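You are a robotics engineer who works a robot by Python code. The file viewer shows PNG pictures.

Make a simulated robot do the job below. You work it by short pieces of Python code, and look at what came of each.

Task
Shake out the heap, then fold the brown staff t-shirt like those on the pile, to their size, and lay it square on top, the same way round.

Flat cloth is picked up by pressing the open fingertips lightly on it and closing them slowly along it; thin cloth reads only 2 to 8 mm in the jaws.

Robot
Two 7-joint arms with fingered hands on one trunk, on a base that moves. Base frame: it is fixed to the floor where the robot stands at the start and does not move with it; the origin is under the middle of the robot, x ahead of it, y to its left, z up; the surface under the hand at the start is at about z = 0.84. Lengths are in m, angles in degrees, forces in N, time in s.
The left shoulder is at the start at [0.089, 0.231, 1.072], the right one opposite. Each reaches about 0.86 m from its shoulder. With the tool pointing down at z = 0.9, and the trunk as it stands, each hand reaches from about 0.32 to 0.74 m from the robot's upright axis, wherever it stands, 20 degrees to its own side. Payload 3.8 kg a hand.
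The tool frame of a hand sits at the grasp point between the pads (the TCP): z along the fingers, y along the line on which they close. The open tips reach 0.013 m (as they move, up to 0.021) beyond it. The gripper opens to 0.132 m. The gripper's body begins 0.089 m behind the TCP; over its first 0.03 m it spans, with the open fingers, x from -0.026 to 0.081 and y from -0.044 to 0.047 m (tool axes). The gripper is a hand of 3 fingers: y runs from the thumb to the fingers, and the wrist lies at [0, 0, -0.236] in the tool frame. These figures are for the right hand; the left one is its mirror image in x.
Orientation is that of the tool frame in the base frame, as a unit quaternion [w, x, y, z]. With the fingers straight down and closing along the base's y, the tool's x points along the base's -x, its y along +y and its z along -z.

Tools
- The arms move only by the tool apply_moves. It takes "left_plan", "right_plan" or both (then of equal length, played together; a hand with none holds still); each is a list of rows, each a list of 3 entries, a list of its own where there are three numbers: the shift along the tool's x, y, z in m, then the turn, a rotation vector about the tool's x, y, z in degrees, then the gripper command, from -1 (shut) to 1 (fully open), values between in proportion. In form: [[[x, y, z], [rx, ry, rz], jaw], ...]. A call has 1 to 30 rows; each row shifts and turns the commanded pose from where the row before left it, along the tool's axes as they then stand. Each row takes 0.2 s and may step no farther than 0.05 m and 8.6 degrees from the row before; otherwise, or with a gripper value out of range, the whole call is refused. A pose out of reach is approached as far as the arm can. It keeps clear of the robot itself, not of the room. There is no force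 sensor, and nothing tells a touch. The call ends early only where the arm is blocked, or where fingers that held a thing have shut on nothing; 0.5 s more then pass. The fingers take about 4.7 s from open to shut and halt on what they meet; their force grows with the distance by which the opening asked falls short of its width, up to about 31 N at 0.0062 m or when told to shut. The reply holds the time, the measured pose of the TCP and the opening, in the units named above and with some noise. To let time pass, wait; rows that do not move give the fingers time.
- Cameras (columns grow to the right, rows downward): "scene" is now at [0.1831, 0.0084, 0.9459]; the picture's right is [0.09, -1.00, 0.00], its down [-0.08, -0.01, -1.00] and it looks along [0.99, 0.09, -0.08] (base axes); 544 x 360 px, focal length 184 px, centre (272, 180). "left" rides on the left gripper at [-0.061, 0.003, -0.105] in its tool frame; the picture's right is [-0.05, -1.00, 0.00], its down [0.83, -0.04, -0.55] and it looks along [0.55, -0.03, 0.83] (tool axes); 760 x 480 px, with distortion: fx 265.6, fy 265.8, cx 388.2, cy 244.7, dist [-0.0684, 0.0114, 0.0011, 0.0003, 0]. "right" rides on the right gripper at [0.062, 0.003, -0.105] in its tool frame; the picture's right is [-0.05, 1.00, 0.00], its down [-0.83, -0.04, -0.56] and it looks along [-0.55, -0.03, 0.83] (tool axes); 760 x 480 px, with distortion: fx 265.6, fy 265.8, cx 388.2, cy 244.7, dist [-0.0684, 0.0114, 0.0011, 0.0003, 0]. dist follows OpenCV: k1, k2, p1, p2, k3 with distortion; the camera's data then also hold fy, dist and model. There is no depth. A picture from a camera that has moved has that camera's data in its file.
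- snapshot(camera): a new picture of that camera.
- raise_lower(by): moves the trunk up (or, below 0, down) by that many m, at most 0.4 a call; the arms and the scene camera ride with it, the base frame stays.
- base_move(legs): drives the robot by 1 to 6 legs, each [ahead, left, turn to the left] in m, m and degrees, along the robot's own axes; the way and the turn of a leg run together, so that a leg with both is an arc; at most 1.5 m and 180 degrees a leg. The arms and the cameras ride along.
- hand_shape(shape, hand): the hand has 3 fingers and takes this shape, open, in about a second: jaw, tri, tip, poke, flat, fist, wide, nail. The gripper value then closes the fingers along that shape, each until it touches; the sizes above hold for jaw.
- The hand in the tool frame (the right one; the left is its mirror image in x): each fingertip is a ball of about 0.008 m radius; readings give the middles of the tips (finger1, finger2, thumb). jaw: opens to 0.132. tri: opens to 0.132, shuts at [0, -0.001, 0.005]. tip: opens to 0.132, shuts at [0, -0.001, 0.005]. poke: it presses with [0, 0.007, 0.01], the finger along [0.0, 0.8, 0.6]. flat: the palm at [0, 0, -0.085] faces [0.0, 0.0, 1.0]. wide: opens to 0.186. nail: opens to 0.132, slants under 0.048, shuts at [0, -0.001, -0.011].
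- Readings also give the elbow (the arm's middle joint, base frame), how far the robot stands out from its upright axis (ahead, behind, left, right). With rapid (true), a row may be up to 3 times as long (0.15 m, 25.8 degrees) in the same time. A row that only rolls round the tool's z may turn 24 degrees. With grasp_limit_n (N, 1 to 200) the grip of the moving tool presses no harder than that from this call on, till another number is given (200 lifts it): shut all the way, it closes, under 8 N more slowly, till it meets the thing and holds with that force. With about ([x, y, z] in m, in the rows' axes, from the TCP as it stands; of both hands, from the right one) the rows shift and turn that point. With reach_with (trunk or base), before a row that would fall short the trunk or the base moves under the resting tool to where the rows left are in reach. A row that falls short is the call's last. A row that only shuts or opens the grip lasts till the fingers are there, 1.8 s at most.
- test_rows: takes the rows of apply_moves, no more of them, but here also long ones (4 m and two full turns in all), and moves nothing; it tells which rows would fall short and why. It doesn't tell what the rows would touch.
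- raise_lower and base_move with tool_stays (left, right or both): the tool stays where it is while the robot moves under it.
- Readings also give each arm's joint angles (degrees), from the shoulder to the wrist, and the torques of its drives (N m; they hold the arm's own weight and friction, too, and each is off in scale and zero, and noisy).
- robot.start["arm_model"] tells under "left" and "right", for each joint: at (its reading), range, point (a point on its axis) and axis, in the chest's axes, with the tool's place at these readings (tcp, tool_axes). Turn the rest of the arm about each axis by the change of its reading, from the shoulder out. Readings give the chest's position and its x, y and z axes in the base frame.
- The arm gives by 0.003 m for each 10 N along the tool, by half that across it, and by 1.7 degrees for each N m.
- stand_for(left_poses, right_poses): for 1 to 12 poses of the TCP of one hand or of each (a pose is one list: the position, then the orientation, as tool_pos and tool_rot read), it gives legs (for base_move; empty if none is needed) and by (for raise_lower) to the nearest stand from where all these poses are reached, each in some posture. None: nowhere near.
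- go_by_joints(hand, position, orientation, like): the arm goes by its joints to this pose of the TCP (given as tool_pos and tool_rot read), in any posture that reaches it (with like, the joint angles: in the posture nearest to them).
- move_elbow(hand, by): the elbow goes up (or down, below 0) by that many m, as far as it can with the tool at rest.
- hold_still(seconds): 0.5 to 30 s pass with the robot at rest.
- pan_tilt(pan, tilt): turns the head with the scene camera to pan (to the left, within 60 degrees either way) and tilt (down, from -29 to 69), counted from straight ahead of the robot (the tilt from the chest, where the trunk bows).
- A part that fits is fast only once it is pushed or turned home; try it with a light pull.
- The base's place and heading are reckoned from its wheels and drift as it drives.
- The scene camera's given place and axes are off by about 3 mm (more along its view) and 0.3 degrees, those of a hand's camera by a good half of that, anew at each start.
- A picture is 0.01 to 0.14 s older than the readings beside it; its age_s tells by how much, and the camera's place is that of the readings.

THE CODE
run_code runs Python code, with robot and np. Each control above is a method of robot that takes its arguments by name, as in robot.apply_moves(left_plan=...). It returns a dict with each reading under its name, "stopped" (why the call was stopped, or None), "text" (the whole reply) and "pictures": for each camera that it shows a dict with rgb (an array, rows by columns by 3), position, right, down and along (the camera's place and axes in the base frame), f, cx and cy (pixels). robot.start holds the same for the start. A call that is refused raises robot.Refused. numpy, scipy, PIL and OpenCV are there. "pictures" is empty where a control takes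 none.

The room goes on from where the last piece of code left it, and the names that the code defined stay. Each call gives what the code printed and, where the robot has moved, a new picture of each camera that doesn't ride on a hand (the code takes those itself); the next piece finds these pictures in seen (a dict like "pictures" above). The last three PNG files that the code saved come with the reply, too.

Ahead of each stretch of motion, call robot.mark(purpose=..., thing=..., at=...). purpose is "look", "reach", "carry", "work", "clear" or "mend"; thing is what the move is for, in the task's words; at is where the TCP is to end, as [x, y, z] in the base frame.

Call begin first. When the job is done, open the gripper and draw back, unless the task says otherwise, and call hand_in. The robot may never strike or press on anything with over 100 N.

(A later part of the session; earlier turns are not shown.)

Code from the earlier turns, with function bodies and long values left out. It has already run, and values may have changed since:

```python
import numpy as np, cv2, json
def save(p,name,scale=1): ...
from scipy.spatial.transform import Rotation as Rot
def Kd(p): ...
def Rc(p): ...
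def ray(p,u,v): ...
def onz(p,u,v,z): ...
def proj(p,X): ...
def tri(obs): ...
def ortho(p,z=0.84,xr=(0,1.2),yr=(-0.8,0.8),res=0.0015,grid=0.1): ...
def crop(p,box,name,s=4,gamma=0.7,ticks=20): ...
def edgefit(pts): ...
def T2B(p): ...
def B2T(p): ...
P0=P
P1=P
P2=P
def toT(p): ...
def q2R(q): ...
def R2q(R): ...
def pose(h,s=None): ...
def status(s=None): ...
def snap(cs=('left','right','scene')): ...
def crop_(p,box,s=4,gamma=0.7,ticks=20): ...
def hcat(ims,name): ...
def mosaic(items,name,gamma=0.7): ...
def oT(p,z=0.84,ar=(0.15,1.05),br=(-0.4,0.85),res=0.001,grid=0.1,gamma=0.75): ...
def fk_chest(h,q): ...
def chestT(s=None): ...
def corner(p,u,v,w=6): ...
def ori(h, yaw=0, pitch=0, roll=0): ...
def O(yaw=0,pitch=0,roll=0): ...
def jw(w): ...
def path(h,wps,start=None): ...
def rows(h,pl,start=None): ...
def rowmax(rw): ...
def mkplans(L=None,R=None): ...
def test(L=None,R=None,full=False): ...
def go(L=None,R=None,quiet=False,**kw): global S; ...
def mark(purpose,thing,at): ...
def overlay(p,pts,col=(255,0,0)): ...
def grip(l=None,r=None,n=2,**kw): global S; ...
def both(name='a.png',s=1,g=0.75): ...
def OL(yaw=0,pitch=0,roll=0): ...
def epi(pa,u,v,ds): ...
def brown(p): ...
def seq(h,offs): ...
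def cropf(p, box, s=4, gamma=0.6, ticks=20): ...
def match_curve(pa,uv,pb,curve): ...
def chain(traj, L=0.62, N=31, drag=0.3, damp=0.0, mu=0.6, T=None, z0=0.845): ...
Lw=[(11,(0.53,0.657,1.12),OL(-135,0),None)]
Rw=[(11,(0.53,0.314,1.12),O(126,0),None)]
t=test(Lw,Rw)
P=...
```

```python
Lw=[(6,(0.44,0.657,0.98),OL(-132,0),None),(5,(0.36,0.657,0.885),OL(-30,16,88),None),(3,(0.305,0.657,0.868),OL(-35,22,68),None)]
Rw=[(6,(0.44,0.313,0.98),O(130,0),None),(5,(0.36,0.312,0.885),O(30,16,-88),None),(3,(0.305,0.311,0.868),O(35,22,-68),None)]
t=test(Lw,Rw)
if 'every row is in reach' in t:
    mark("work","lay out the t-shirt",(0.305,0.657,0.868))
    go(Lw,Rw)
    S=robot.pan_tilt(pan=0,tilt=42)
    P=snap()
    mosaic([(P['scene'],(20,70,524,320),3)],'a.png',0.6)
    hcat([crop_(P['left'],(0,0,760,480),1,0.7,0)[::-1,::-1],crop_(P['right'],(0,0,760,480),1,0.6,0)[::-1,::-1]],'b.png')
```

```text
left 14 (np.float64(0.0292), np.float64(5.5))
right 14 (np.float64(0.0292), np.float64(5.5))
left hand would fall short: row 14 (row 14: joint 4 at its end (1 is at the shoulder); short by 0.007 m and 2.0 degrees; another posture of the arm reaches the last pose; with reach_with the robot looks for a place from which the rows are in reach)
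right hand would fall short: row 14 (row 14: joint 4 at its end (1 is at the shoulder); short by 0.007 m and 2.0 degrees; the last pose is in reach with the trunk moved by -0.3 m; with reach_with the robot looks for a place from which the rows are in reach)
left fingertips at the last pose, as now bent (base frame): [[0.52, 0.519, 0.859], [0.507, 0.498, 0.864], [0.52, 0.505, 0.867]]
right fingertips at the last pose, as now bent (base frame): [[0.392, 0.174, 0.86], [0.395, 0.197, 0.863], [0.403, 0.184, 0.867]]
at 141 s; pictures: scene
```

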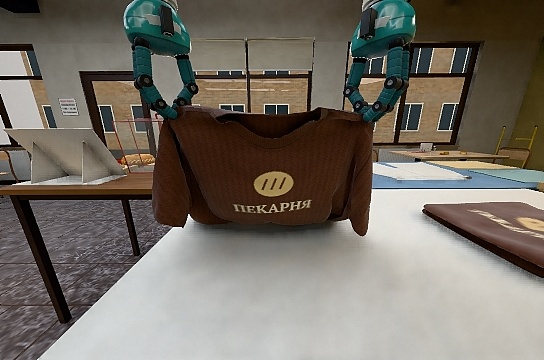

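```python
Lw=[(6,(0.44,0.657,0.98),OL(-132,0),None),(5,(0.36,0.657,0.885),OL(-30,10,88),None),(3,(0.305,0.657,0.866),OL(-40,11,63),None)]
Rw=[(6,(0.44,0.313,0.98),O(130,0),None),(5,(0.36,0.312,0.885),O(30,10,-88),None),(3,(0.305,0.311,0.866),O(40,11,-63),None)]
t=test(Lw,Rw)
if 'every row is in reach' in t:
    mark("work","lay out the t-shirt",(0.305,0.657,0.866))
    go(Lw,Rw)
    S=robot.pan_tilt(pan=0,tilt=42)
    P=snap()
    mosaic([(P['scene'],(20,70,524,320),3)],'a.png',0.6)
    hcat([crop_(P['left'],(0,0,760,480),1,0.7,0)[::-1,::-1],crop_(P['right'],(0,0,760,480),1,0.6,0)[::-1,::-1]],'b.png')
```

```text
left 14 (np.float64(0.0292), np.float64(5.1))
right 14 (np.float64(0.0292), np.float64(5.1))
every row is in reach
left fingertips at the last pose, as now bent (base frame): [[0.519, 0.52, 0.858], [0.507, 0.499, 0.862], [0.52, 0.505, 0.864]]
right fingertips at the last pose, as now bent (base frame): [[0.391, 0.173, 0.859], [0.394, 0.197, 0.86], [0.403, 0.184, 0.863]]
left [0.305 0.656 0.866] z [ 0.14 -0.12 -0.98] y [-0.96  0.21 -0.17] w 0.0 j [91.2, 70.9, -103.4, 139.6, -116.3, 57.1, 80.9] elb [0.24 0.95 1.24]
right [0.305 0.311 0.866] z [ 0.15  0.12 -0.98] y [-0.96 -0.22 -0.17] w 0.0 j [61.7, 67.9, -68.7, 140.2, 63.3, -77.3, -105.5] elb [ 0.22 -0.01  1.13]
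t 143.9 base [-0.005  0.476] 1.0 chest [-0.019  0.476  1.182] trunk [-0.479, 0.002] stopped None
["left joints allow a turn about the tool's z of: [280.0, -100.0]", "right joints allow a turn about the tool's z of: [300.0, -70.0]"]
at 146 s; pictures: scene, a.png, b.png
```

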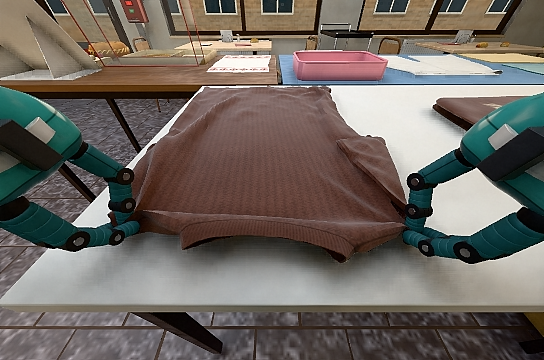

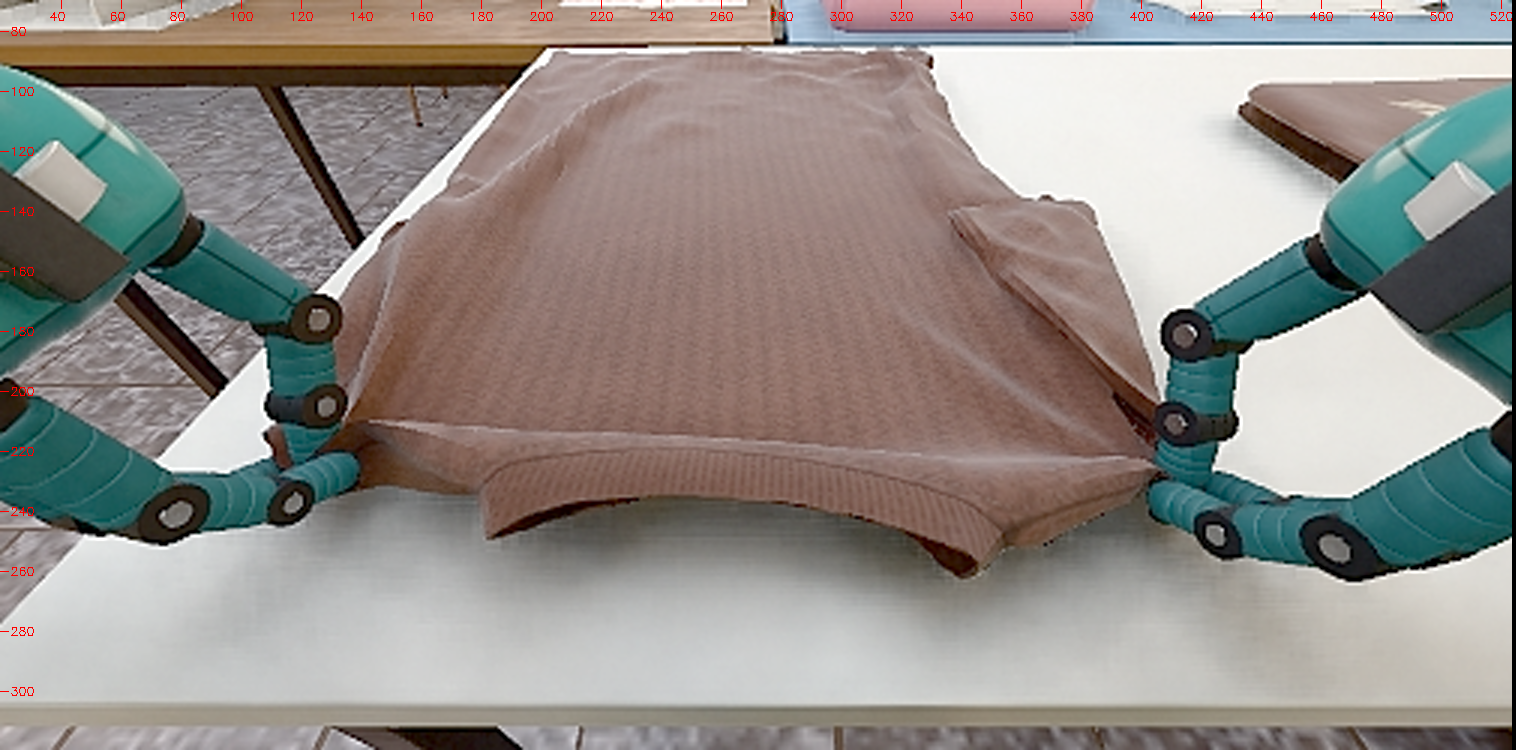

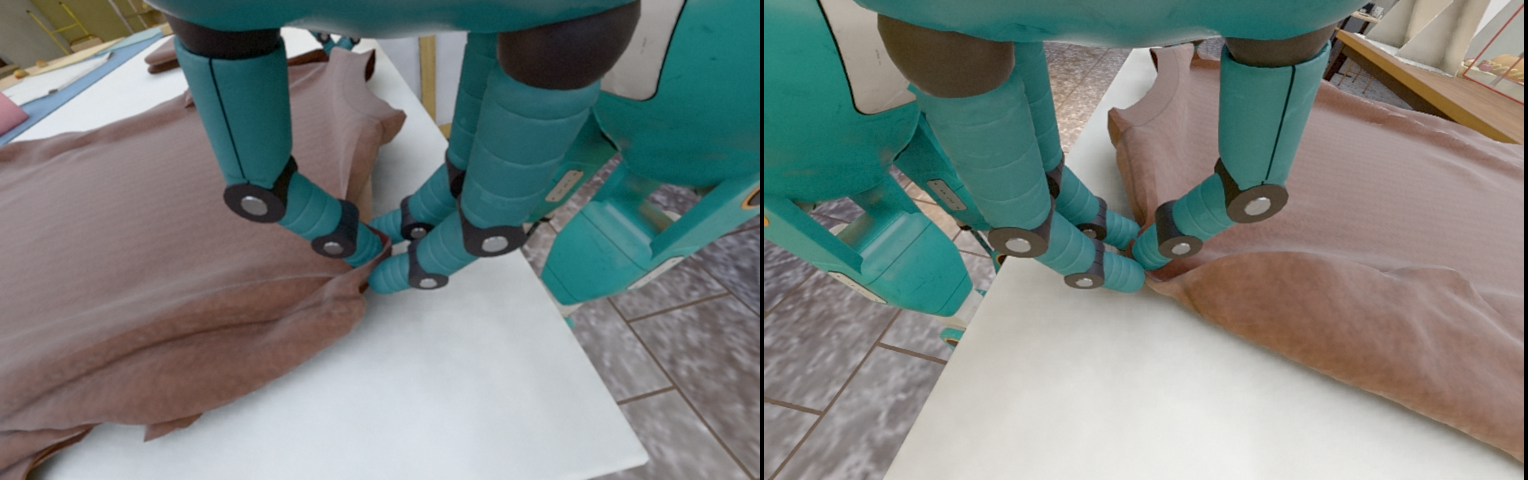

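```python
mark("clear","t-shirt",(0.42,0.68,1.17))
grip(jw(0.035),jw(0.035),1)
Lw=[(2,(0.295,0.66,0.92),OL(-40,5,60),None),(12,(0.44,0.68,1.17),OL(-10,0),1.0)]
Rw=[(2,(0.295,0.308,0.92),O(40,5,-60),None),(12,(0.44,0.29,1.17),O(10,0),1.0)]
t=test(Lw,Rw)
if 'every row is in reach' in t:
    go(Lw,Rw)
    P=snap()
    hcat([crop_(P['left'],(0,0,760,480),1,0.7,0)[::-1,::-1],crop_(P['right'],(0,0,760,480),1,0.6,0)[::-1,::-1]],'b.png')
    hcat([oT(P['left'],0.85,(0.2,1.02),(0.12,0.85),0.001,0.1,0.6),oT(P['right'],0.85,(0.2,1.02),(0.12,0.85),0.001,0.1,0.6)],'a.png')
```

```text
left [0.305 0.657 0.866] z [ 0.14 -0.12 -0.98] y [-0.96  0.21 -0.17] w 0.0359 j [91.1, 70.9, -103.3, 139.6, -116.2, 57.2, 81.1] elb [0.24 0.95 1.24]
right [0.305 0.311 0.867] z [ 0.14  0.12 -0.98] y [-0.96 -0.22 -0.17] w 0.0355 j [61.8, 67.9, -68.7, 140.1, 63.5, -77.3, -105.7] elb [ 0.22 -0.01  1.13]
t 146.8 base [-0.005  0.476] 1.0 chest [-0.02   0.476  1.182] trunk [-0.479, 0.002] stopped None
left 14 (np.float64(0.03), np.float64(7.5))
right 14 (np.float64(0.0302), np.float64(7.5))
every row is in reach
left fingertips at the last pose, as now bent (base frame): [[0.626, 0.466, 1.165], [0.647, 0.454, 1.165], [0.663, 0.506, 1.166]]
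right fingertips at the last pose, as now bent (base frame): [[0.506, 0.145, 1.164], [0.529, 0.141, 1.164], [0.508, 0.091, 1.165]]
left [0.44  0.68  1.171] z [ 0.  0. -1.] y [-0.18 -0.98 -0.  ] w 0.1314 j [125.5, 66.7, -93.5, 93.7, -59.2, 93.5, 129.9] elb [0.23 0.89 1.37]
right [0.439 0.29  1.17 ] z [ 0.  0. -1.] y [-0.17  0.98  0.  ] w 0.1318 j [108.6, 64.7, -68.1, 94.7, 111.7, -105.0, -41.4] elb [0.27 0.06 1.32]
t 150.3 base [-0.004  0.476] 1.0 chest [-0.02   0.476  1.182] trunk [-0.479, 0.002] stopped None
["left joints allow a turn about the tool's z of: [310.0, -60.0]", "right joints allow a turn about the tool's z of: [220.0, -130.0]"]
at 150 s; pictures: scene, b.png, a.png
```

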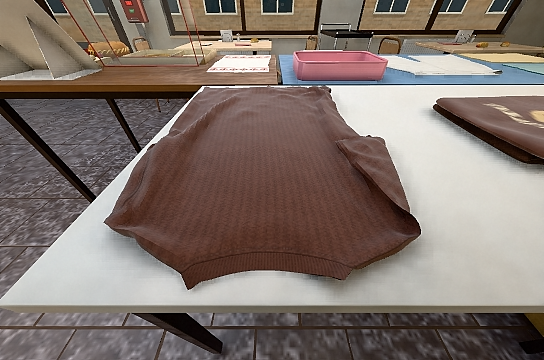

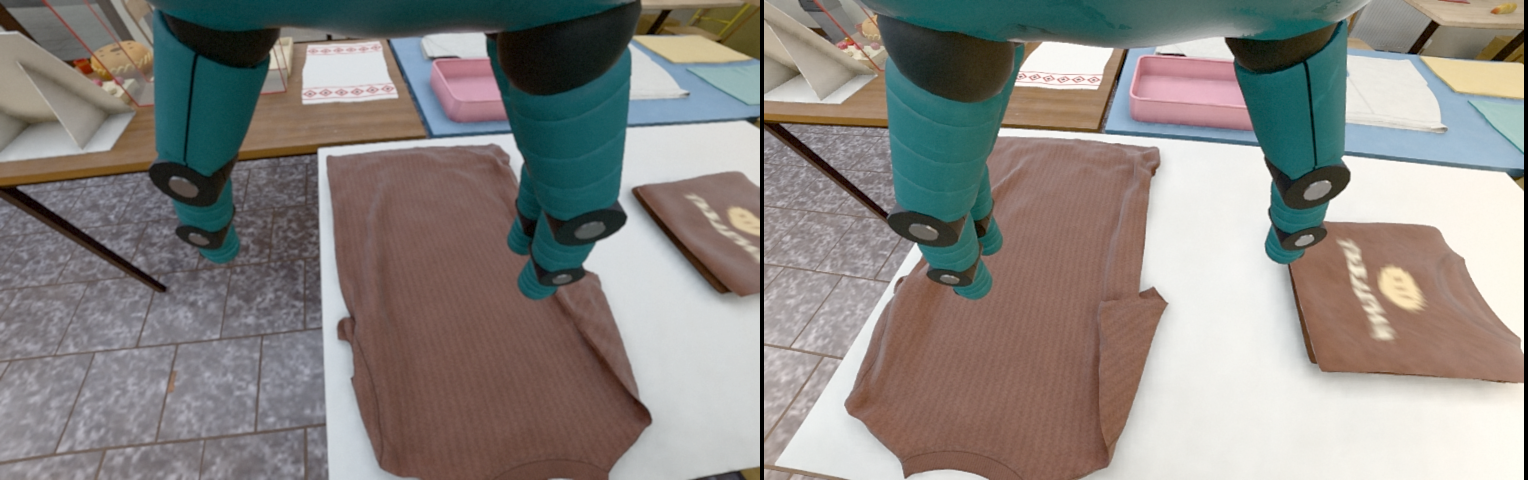

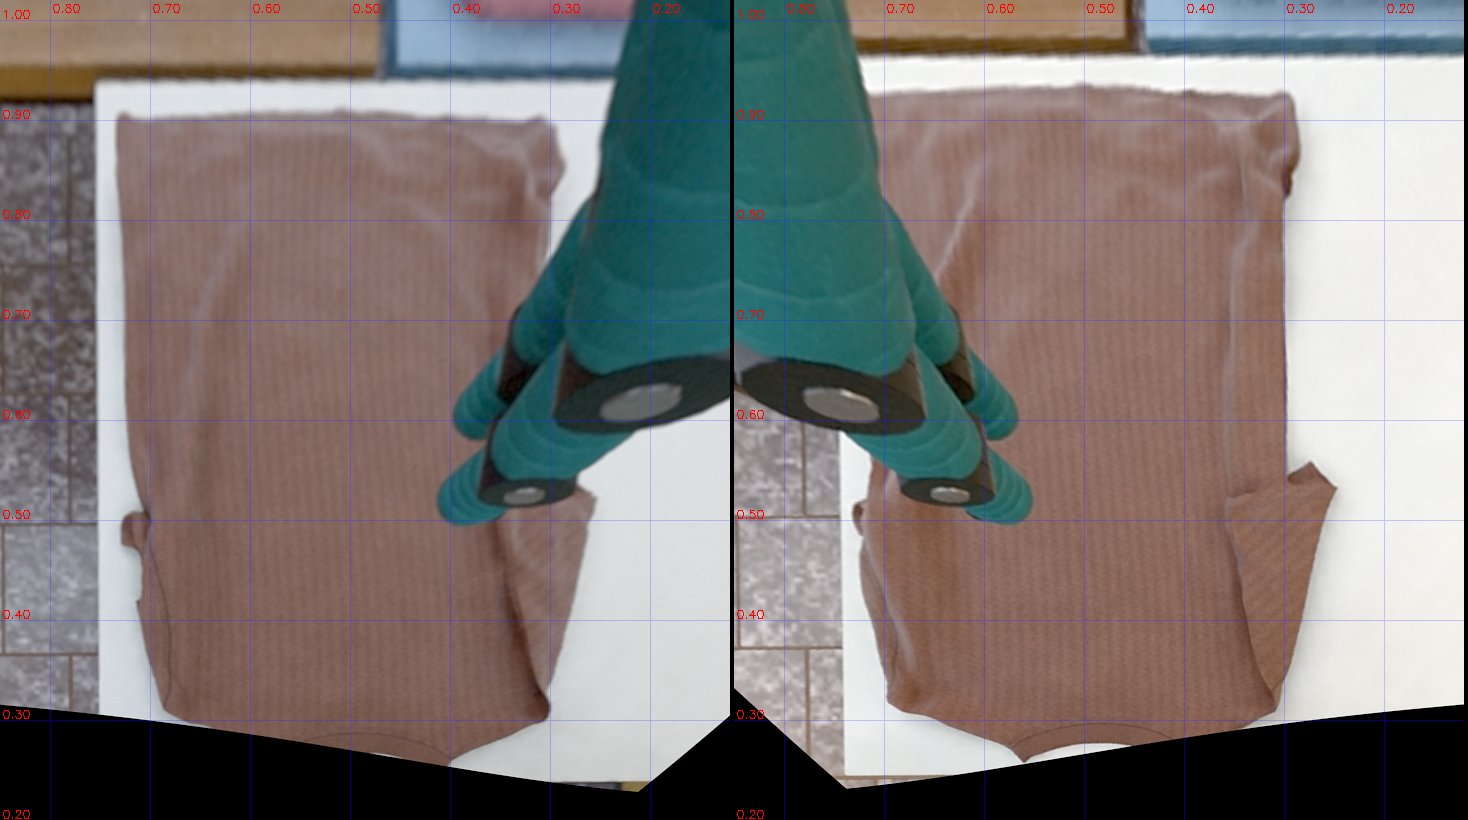

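```python
Plaid=P
def enh(a,lo=1,hi=99.5):
    g=a.astype(float); m=(g[...,0]>g[...,1]*1.08)&(g.mean(2)<200)
    l,h=np.percentile(g.mean(2)[m],[lo,hi]); return np.clip((g-l*0.8)/(h*1.1-l*0.8)*255,0,255).astype(np.uint8)
hcat([enh(cropf(P['right'],(340,10,470,350),4,1)),enh(cropf(P['left'],(340,0,450,345),4,1))],'a.png')
hcat([enh(crop_(P['scene'],(280,75,430,260),5,1)),enh(crop_(P['scene'],(95,75,245,260),5,1))],'b.png')
```

```text
at 150 s; pictures: a.png, b.png
```

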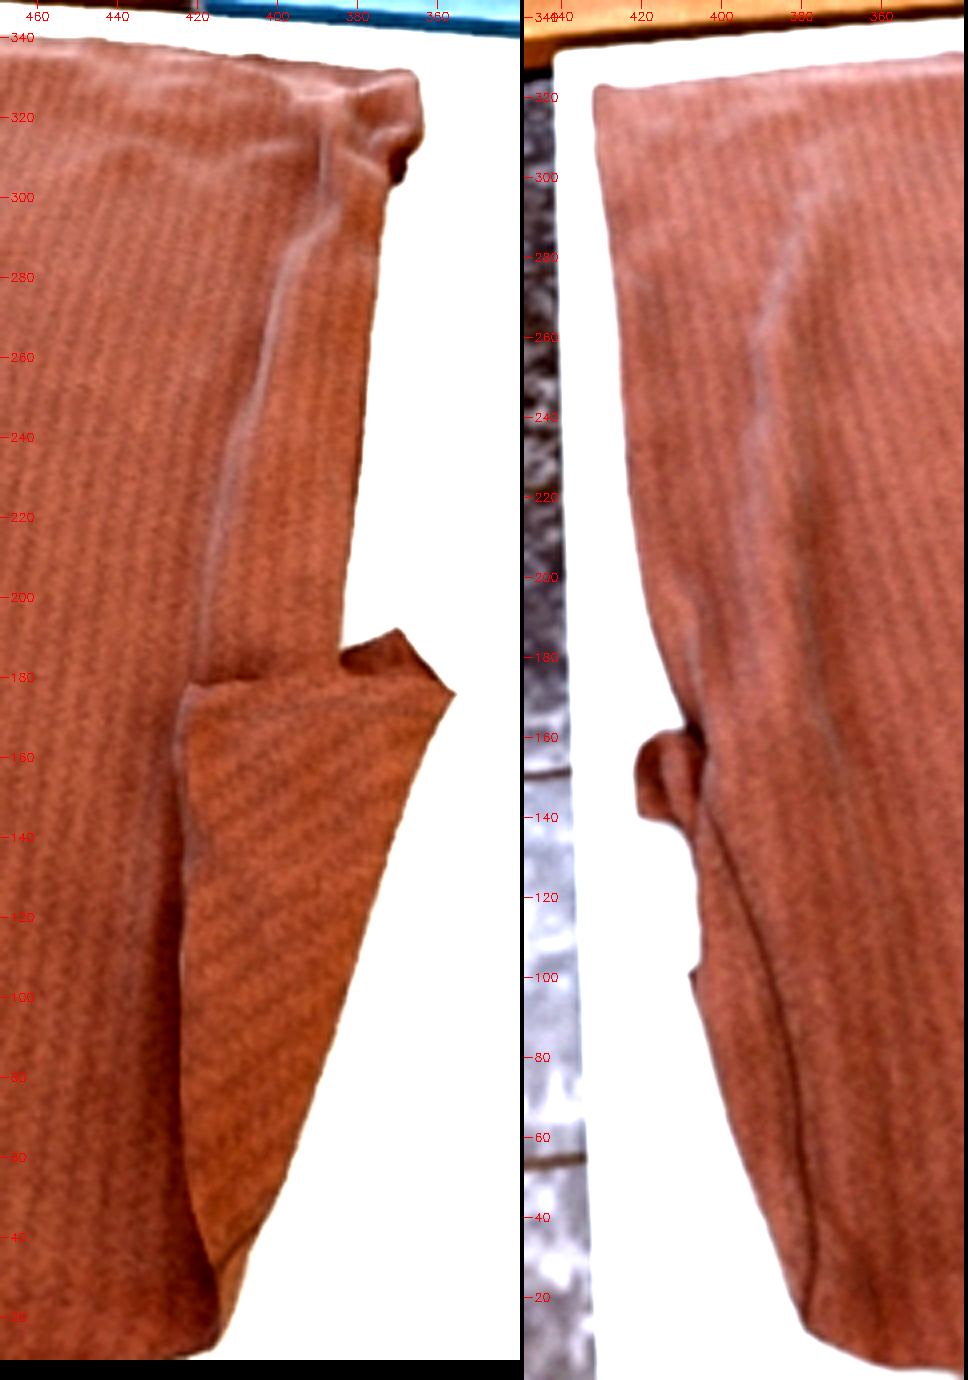

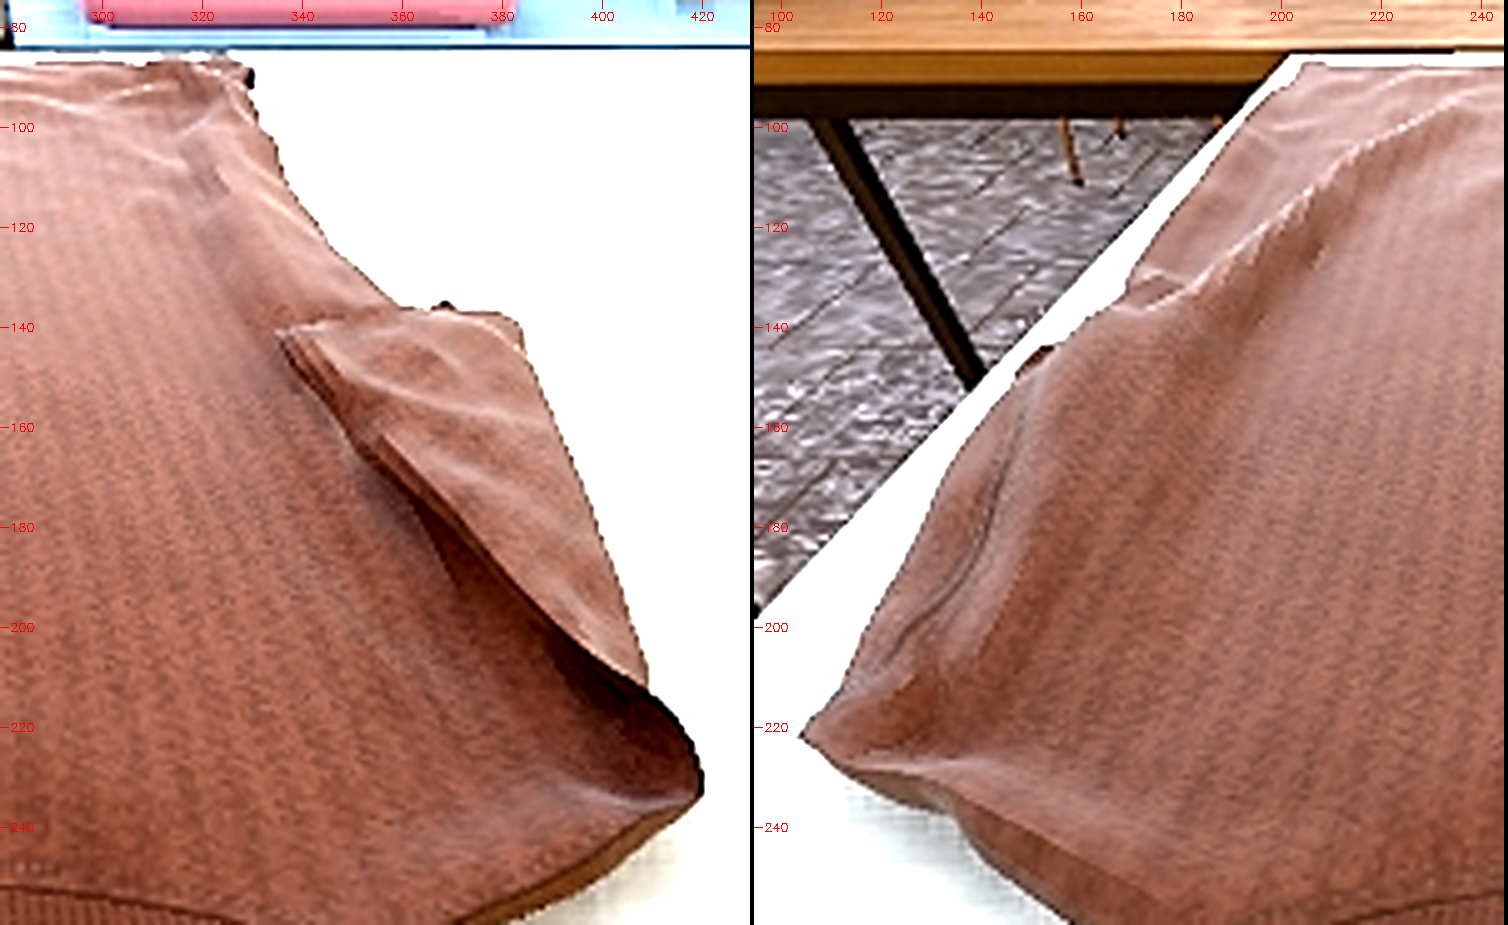

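```python
for nm,uv in dict(cl=(188,289),cr=(344,279),shl=(104,222),shr=(420,232),hl=(205,87),hr=(329,88)).items(): print(nm,onz(P['scene'],*uv,0.848).round(3))
print('table',[onz(P['scene'],*uv,0.84).round(3) for uv in [(1,305),(272,306),(540,307),(202,85.5),(400,85),(100,197)]])
def ribs(p,a0,b0,w=0.07,z=0.85):
    im=ortho(p,z,(a0-w,a0+w),(b0-w,b0+w),0.0007,0).astype(float).mean(2); im=im-cv2.GaussianBlur(im,(0,0),12); H=np.hanning(im.shape[0])[:,None]*np.hanning(im.shape[1])[None]
    F=np.abs(np.fft.fftshift(np.fft.fft2(im*H,(2048,2048)))); yy,xx=np.mgrid[-1024:1024,-1024:1024]; r=np.hypot(xx,yy); F[(r<60)|(r>300)|(xx<=0)]=0
    i=np.unravel_index(F.argmax(),F.shape); return round(np.degrees(np.arctan2(yy[i],xx[i])),1), round(2048*0.0007/r[i],4)
for a0 in (0.40,0.5,0.6,0.7,0.8): print(a0,ribs(P['left'],a0,0.53),ribs(P['right'],a0,0.44),ribs(P['scene'],a0,0.49))
# pile outline from the early right picture
hcat([oT(P1['right'],0.873,(0.40,0.78),(-0.35,0.08),0.0006,0.05,0.7),oT(P0['right'],0.873,(0.40,0.78),(-0.35,0.08),0.0006,0.05,0.7)],'a.png')
for nm,u0,u1 in [('nl',(344,198),(354,164)),('c1',(44,174),(128,147)),('c2',(88,267),(148,225)),('nr',(41,131),(135,113)),('fl',(316,341),(328,288)),('fr',(115,306),(167,259))]:
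    print(nm,tri([(P0['right'],*u0),(P1['right'],*u1)]))
```

```text
cl [0.248 0.561 0.848]
cr [0.259 0.407 0.848]
shl [0.324 0.697 0.848]
shr [0.315 0.299 0.848]
hl [0.912 0.733 0.848]
hr [0.906 0.282 0.848]
table [array([0.235, 0.739, 0.84 ]), array([0.237, 0.48 , 0.84 ]), array([0.24 , 0.225, 0.84 ]), array([0.961, 0.761, 0.84 ]), array([ 0.977, -0.012,  0.84 ]), array([0.374, 0.743, 0.84 ])]
0.4 (np.float64(-2.5), np.float64(0.0126)) (np.float64(-2.9), np.float64(0.0121)) (np.float64(-2.9), np.float64(0.0122))
0.5 (np.float64(-4.9), np.float64(0.0123)) (np.float64(-5.2), np.float64(0.0119)) (np.float64(-5.8), np.float64(0.012))
0.6 (np.float64(-5.3), np.float64(0.012)) (np.float64(-5.7), np.float64(0.0118)) (np.float64(-5.6), np.float64(0.0117))
0.7 (np.float64(-2.4), np.float64(0.0121)) (np.float64(-1.5), np.float64(0.0126)) (np.float64(-2.4), np.float64(0.012))
0.8 (np.float64(0.5), np.float64(0.0121)) (np.float64(-1.0), np.float64(0.0127)) (np.float64(0.0), np.float64(0.0124))
nl (array([0.446, 0.022, 0.865]), [0.0007333121180515767, 0.00073331211805159])
c1 (array([ 0.521, -0.33 ,  0.859]), [0.0003905242962127646, 0.00039052429621273506])
c2 (array([ 0.668, -0.324,  0.858]), [0.0003281918483679033, 0.0003281918483677809])
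nr (array([ 0.46 , -0.299,  0.87 ]), [0.00016264412672571503, 0.00016264412672551337])
fl (array([0.704, 0.031, 0.875]), [0.0011319326509510006, 0.0011319326509509982])
fr (array([ 0.729, -0.29 ,  0.871]), [0.0008683286126691734, 0.0008683286126690428])
at 150 s; pictures: a.png
```

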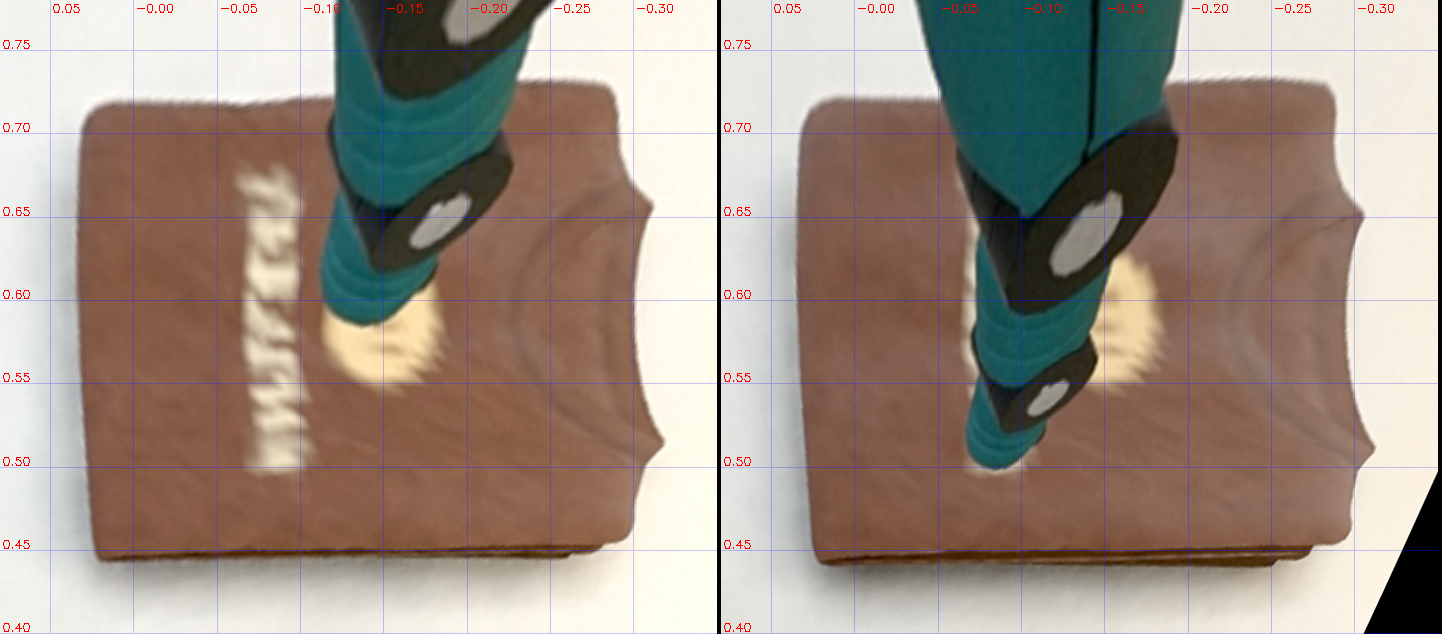

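```python
def fl(x,y): return 759-x,479-y
print('stand',[onz(P['left'],*fl(x,y),0.85).round(2) for x,y in [(135,113),(100,150),(0,162)]])
print('brown edge',[onz(P['left'],*fl(x,y),0.85).round(2) for x,y in [(300,143),(150,158),(0,175)]])
print('brown leg foot',onz(P['left'],*fl(163,289),0).round(2))
print('own leg foot',onz(P1['scene'],172,291,0).round(2), 'brown leg', onz(P2['right'],642,219,0).round(2))
```

```text
stand [array([1.2 , 1.32, 0.85]), array([1.03, 1.35, 0.85]), array([1.02, 1.62, 0.85])]
brown edge [array([0.96, 0.8 , 0.85]), array([0.97, 1.19, 0.85]), array([0.96, 1.58, 0.85])]
brown leg foot [1.02 1.72 0.  ]
own leg foot [0.28 0.7  0.  ] brown leg [1.05 1.73 0.  ]
at 150 s; pictures: none, as the robot has not moved
```

```python
mark("reach","side of the t-shirt",(0.42,0.57,1.17))
S=robot.base_move(legs=[[-0.03,0.272,-1.0],[0,0.424,-90],[0.0,0.375,0]]); status()
P=snap()
hcat([crop_(P['left'],(0,0,760,480),1,0.7,0)[::-1,::-1],crop_(P['right'],(0,0,760,480),1,0.6,0)[::-1,::-1]],'b.png')
hcat([oT(P['left'],0.84,(0.2,1.02),(0.12,0.85),0.001,0.1,0.6),oT(P['right'],0.84,(0.2,1.02),(0.12,0.85),0.001,0.1,0.6)],'a.png')
```

```text
left [0.818 0.586 1.171] z [ 0. -0. -1.] y [-0.98  0.17 -0.01] w 0.1314 j [125.5, 66.8, -93.5, 93.9, -59.3, 93.4, 129.9] elb [1.03 0.8  1.37]
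right [0.428 0.584 1.169] z [-0. -0. -1.] y [ 0.98  0.18 -0.  ] w 0.1318 j [108.6, 64.7, -68.0, 94.8, 111.7, -104.9, -41.4] elb [0.2  0.76 1.32]
t 160.6 base [0.618 1.026] -89.1 chest [0.613 1.044 1.182] trunk [-0.479, 0.002] stopped None
at 161 s; pictures: scene, b.png, a.png
```

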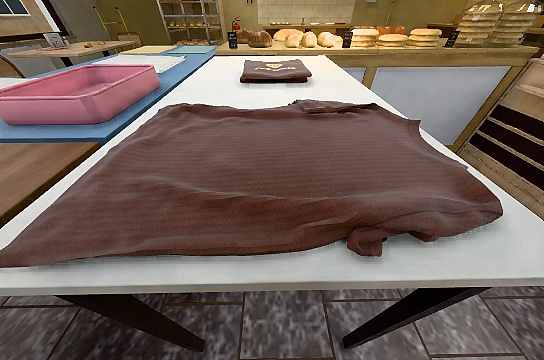

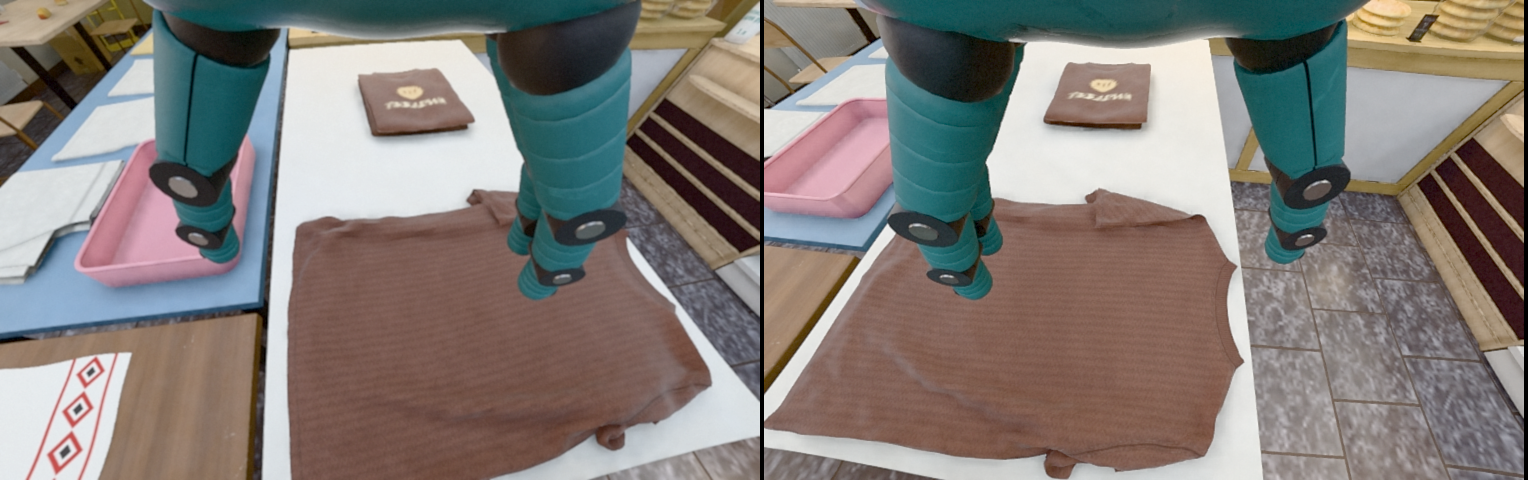

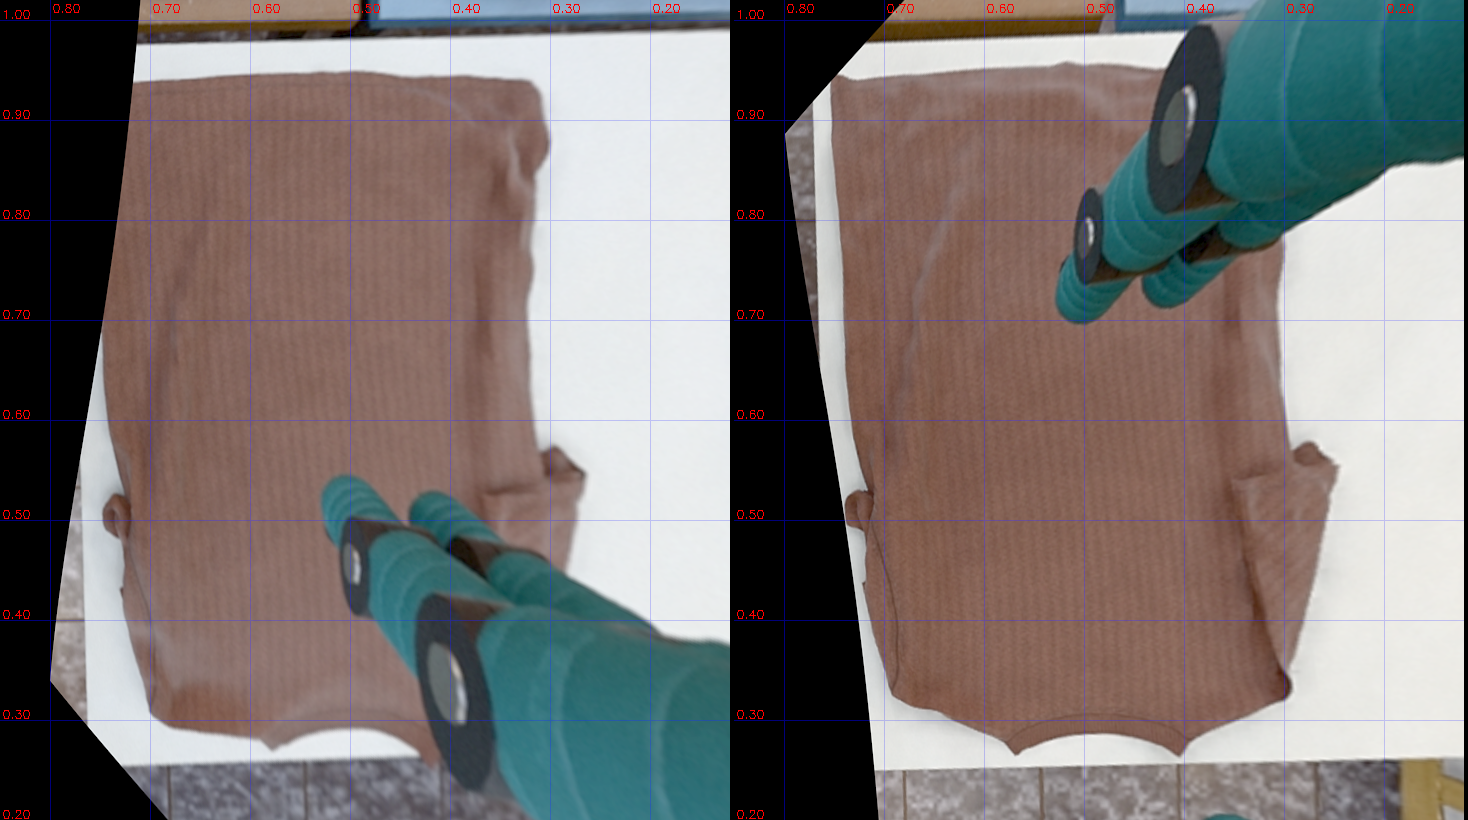

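```python
from scipy.optimize import least_squares
from scipy.ndimage import map_coordinates
def edge_pts(p,A,B,n=60,w=10,inward=None):
    # sample the table edge near the projected line A-B; inward = unit vector (a,b) into the table
    g=p['rgb'].astype(float); g=g.min(2); out=[]
    for t in np.linspace(0,1,n):
        X=np.array(A)*(1-t)+np.array(B)*t; X3=np.r_[X,0.84]
        u=proj(p,[X3,X3+np.r_[np.array(B)-np.array(A),0]*0.01,X3+np.r_[inward,0]*0.01])
        if not np.all(np.isfinite(u)): continue
        d=u[1]-u[0]; d/=np.linalg.norm(d); nrm=np.array([-d[1],d[0]]); nrm*=np.sign(nrm@(u[2]-u[0]))
        s=np.arange(-w,w+0.01,0.25); q=u[0]+s[:,None]*nrm
        if q[:,0].min()<2 or q[:,1].min()<2 or q[:,0].max()>g.shape[1]-3 or q[:,1].max()>g.shape[0]-3: continue
        v=map_coordinates(g,[q[:,1],q[:,0]],order=1); dv=np.convolve(np.gradient(v),np.ones(5)/5,'same')
        i=np.argmax(dv[4:-12])+4
        if v[i+8]>165 and dv[i]>4: out.append(q[i])
    return np.array(out)
def rotcam(p,rv):
    q=dict(p); R=Rot.from_rotvec(rv).as_matrix()
    for k in ('right','down','along'): q[k]=R@p[k]
    return q
def onzN(p,uv,z):
    K,d=Kd(p); x=cv2.undistortPointsIter(np.array(uv,float).reshape(-1,1,2),K,d,None,None,(3,50,1e-9))[:,0]
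    r=np.c_[x,np.ones(len(x))]@Rc(p); return p['position']+r*((z-p['position'][2])/r[:,2])[:,None]
def table_obs(p,fr=0.253,bk=0.983,lf=0.768,w=12):
    return dict(f=edge_pts(p,(fr,lf-0.02),(fr,-0.55),w=w,inward=(1,0)),b=edge_pts(p,(bk,lf-0.02),(bk,-0.55),w=w,inward=(-1,0)),l=edge_pts(p,(fr+0.02,lf),(bk-0.02,lf),w=w,inward=(0,-1)))
Pside=P
OB={c:table_obs(P[c]) for c in P}
for c in OB:
    for e,uv in OB[c].items():
        if len(uv)>3:
            X=onzN(P[c],uv,0.84); k=0 if e!='l' else 1
            f=least_squares(lambda c_:c_[0]+c_[1]*(X[:,1-k]-0.6)-X[:,k],[X[:,k].mean(),0],loss='cauchy',f_scale=0.002)
            print(c,e,len(uv),f.x.round(4),np.median(np.abs(f.fun)).round(4))
```

```text
left f 22 [ 0.259 -0.033] 0.0003
left b 58 [ 0.979 -0.024] 0.0003
left l 16 [0.771 0.026] 0.0001
right f 58 [ 0.253 -0.023] 0.0003
right b 28 [ 0.982 -0.015] 0.004
right l 13 [0.763 0.026] 0.0001
scene f 52 [ 0.256 -0.028] 0.0007
scene b 57 [ 0.977 -0.04 ] 0.0006
scene l 26 [0.766 0.034] 0.0002
at 161 s; pictures: none, as the robot has not moved
```

```python
def fit_table(P,OB,x0=(0.255,0.725,0.766,-0.026),fixdepth=None):
    cs=list(OB)
    def res(x):
        fr,dp,lf,sl=x[:4]; r=[]
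        for i,c in enumerate(cs):
            q=rotcam(P[c],x[4+3*i:7+3*i])
            for e,uv in OB[c].items():
                if len(uv)<3: continue
                X=onzN(q,uv,0.84); rng=np.linalg.norm(X-q['position'],axis=1)
                d={'f':X[:,0]-(fr+sl*(X[:,1]-0.6)),'b':X[:,0]-(fr+dp+sl*(X[:,1]-0.6)),'l':X[:,1]-(lf-sl*(X[:,0]-0.6))}[e]
                r.append(d/rng/0.003)
        r.append(x[4:]/0.004)
        if fixdepth: r.append([(dp-fixdepth)/0.0005])
        return np.concatenate(r)
    f=least_squares(res,np.r_[x0,np.zeros(3*len(cs))],loss='cauchy')
    print(f.x[:4].round(4),np.degrees(f.x[4:]).round(2).reshape(-1,3))
    return {c:rotcam(P[c],f.x[4+3*i:7+3*i]) for i,c in enumerate(cs)},f.x
Pc,xx=fit_table(P,OB)
hcat([oT(Pc[c],0.85,(0.22,1.0),(0.22,0.8),0.001,0.05,0.6) for c in ('left','right','scene')],'a.png')
mosaic([(P['scene'],(300,170,520,280),6)],'b.png',0.55)
```

```text
[ 0.251  0.725  0.766 -0.038] [[-0.35  0.39  0.71]
 [-0.1   0.31  0.96]
 [ 0.05  0.21  0.16]]
at 161 s; pictures: a.png, b.png
```

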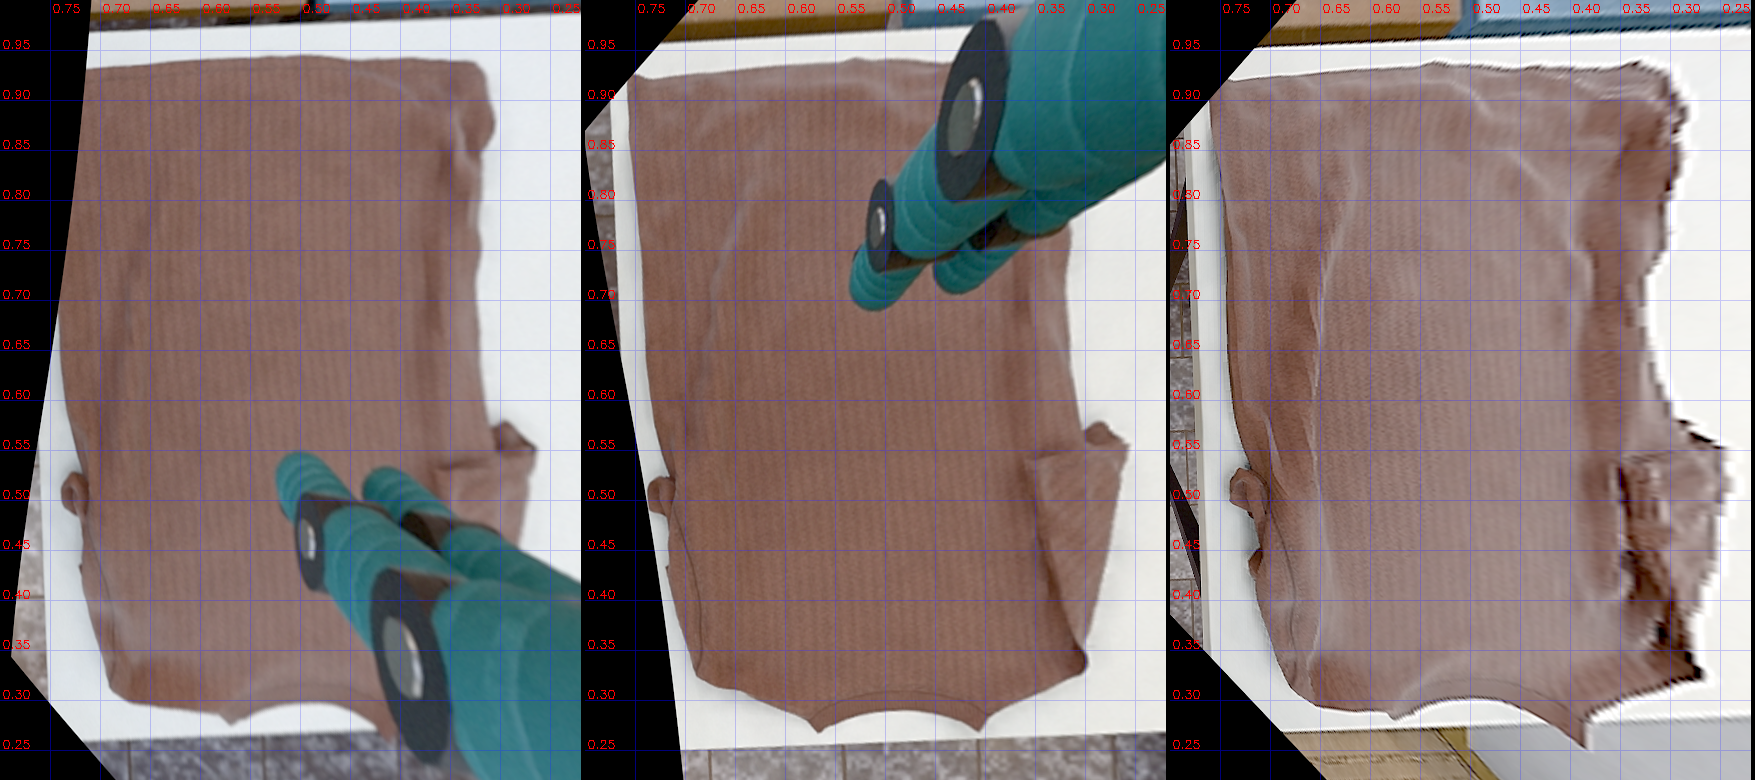

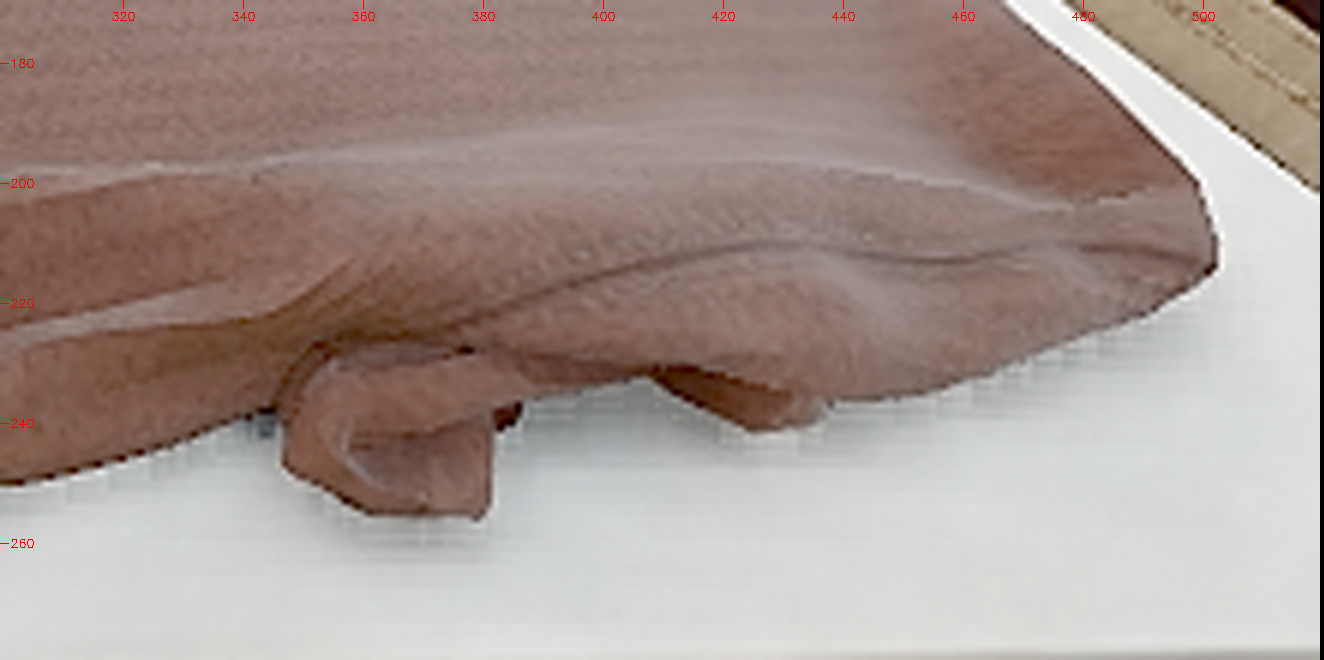

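```python
mark("reach","far sleeve and hem corner",(0.49,0.355,0.93))
S=robot.raise_lower(by=-0.125); status()
Lw=[(11,(0.905,0.335,0.925),OL(-180,0),jw(0.05))]
Rw=[(11,(0.485,0.35,0.93),O(10,0),jw(0.04))]
t=test(Lw+[(3,(0.905,0.33,0.855),None,None)],Rw+[(3,(0.5,0.345,0.865),None,None)])
if 'every row is in reach' in t:
    go(Lw,Rw)
    P=snap()
    hcat([cropf(P['left'],(250,60,530,360),3),cropf(P['right'],(250,20,530,360),3)],'a.png')
```

```text
left [0.819 0.586 1.047] z [ 0. -0. -1.] y [-0.98  0.17 -0.  ] w 0.1314 j [125.4, 74.0, -57.4, 106.7, -65.4, 111.6, 147.4] elb [1.06 0.72 1.16]
right [0.429 0.585 1.046] z [ 0. -0. -1.] y [0.98 0.18 0.  ] w 0.1318 j [120.1, 71.3, -49.4, 107.7, 113.4, -115.1, -27.5] elb [0.18 0.69 1.14]
t 162.7 base [0.618 1.026] -89.1 chest [0.615 0.983 1.053] trunk [-0.354, 0.127] stopped None
left 14 (np.float64(0.0406), np.float64(7.3))
right 14 (np.float64(0.0362), np.float64(8.2))
every row is in reach
left fingertips at the last pose, as now bent (base frame): [[1.0, 0.057, 0.848], [0.978, 0.065, 0.848], [0.937, -0.079, 0.85]]
right fingertips at the last pose, as now bent (base frame): [[0.589, 0.223, 0.858], [0.613, 0.219, 0.858], [0.574, 0.074, 0.859]]
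left [0.905 0.335 0.924] z [-0. -0. -1.] y [-0.  1. -0.] w 0.0499 j [122.0, 45.3, -75.0, 28.9, -87.9, 99.0, 10.0] elb [0.93 0.63 1.11]
right [0.484 0.35  0.929] z [ 0.  0. -1.] y [-0.18  0.98  0.  ] w 0.0406 j [122.9, 38.2, -70.1, 41.8, 90.3, -100.6, -158.2] elb [0.35 0.61 1.11]
t 165.6 base [0.618 1.026] -89.1 chest [0.615 0.983 1.053] trunk [-0.354, 0.127] stopped None
["left joints allow a turn about the tool's z of: [180.0, -160.0]", "right joints allow a turn about the tool's z of: [330.0, -10.0]"]
at 166 s; pictures: scene, a.png
```

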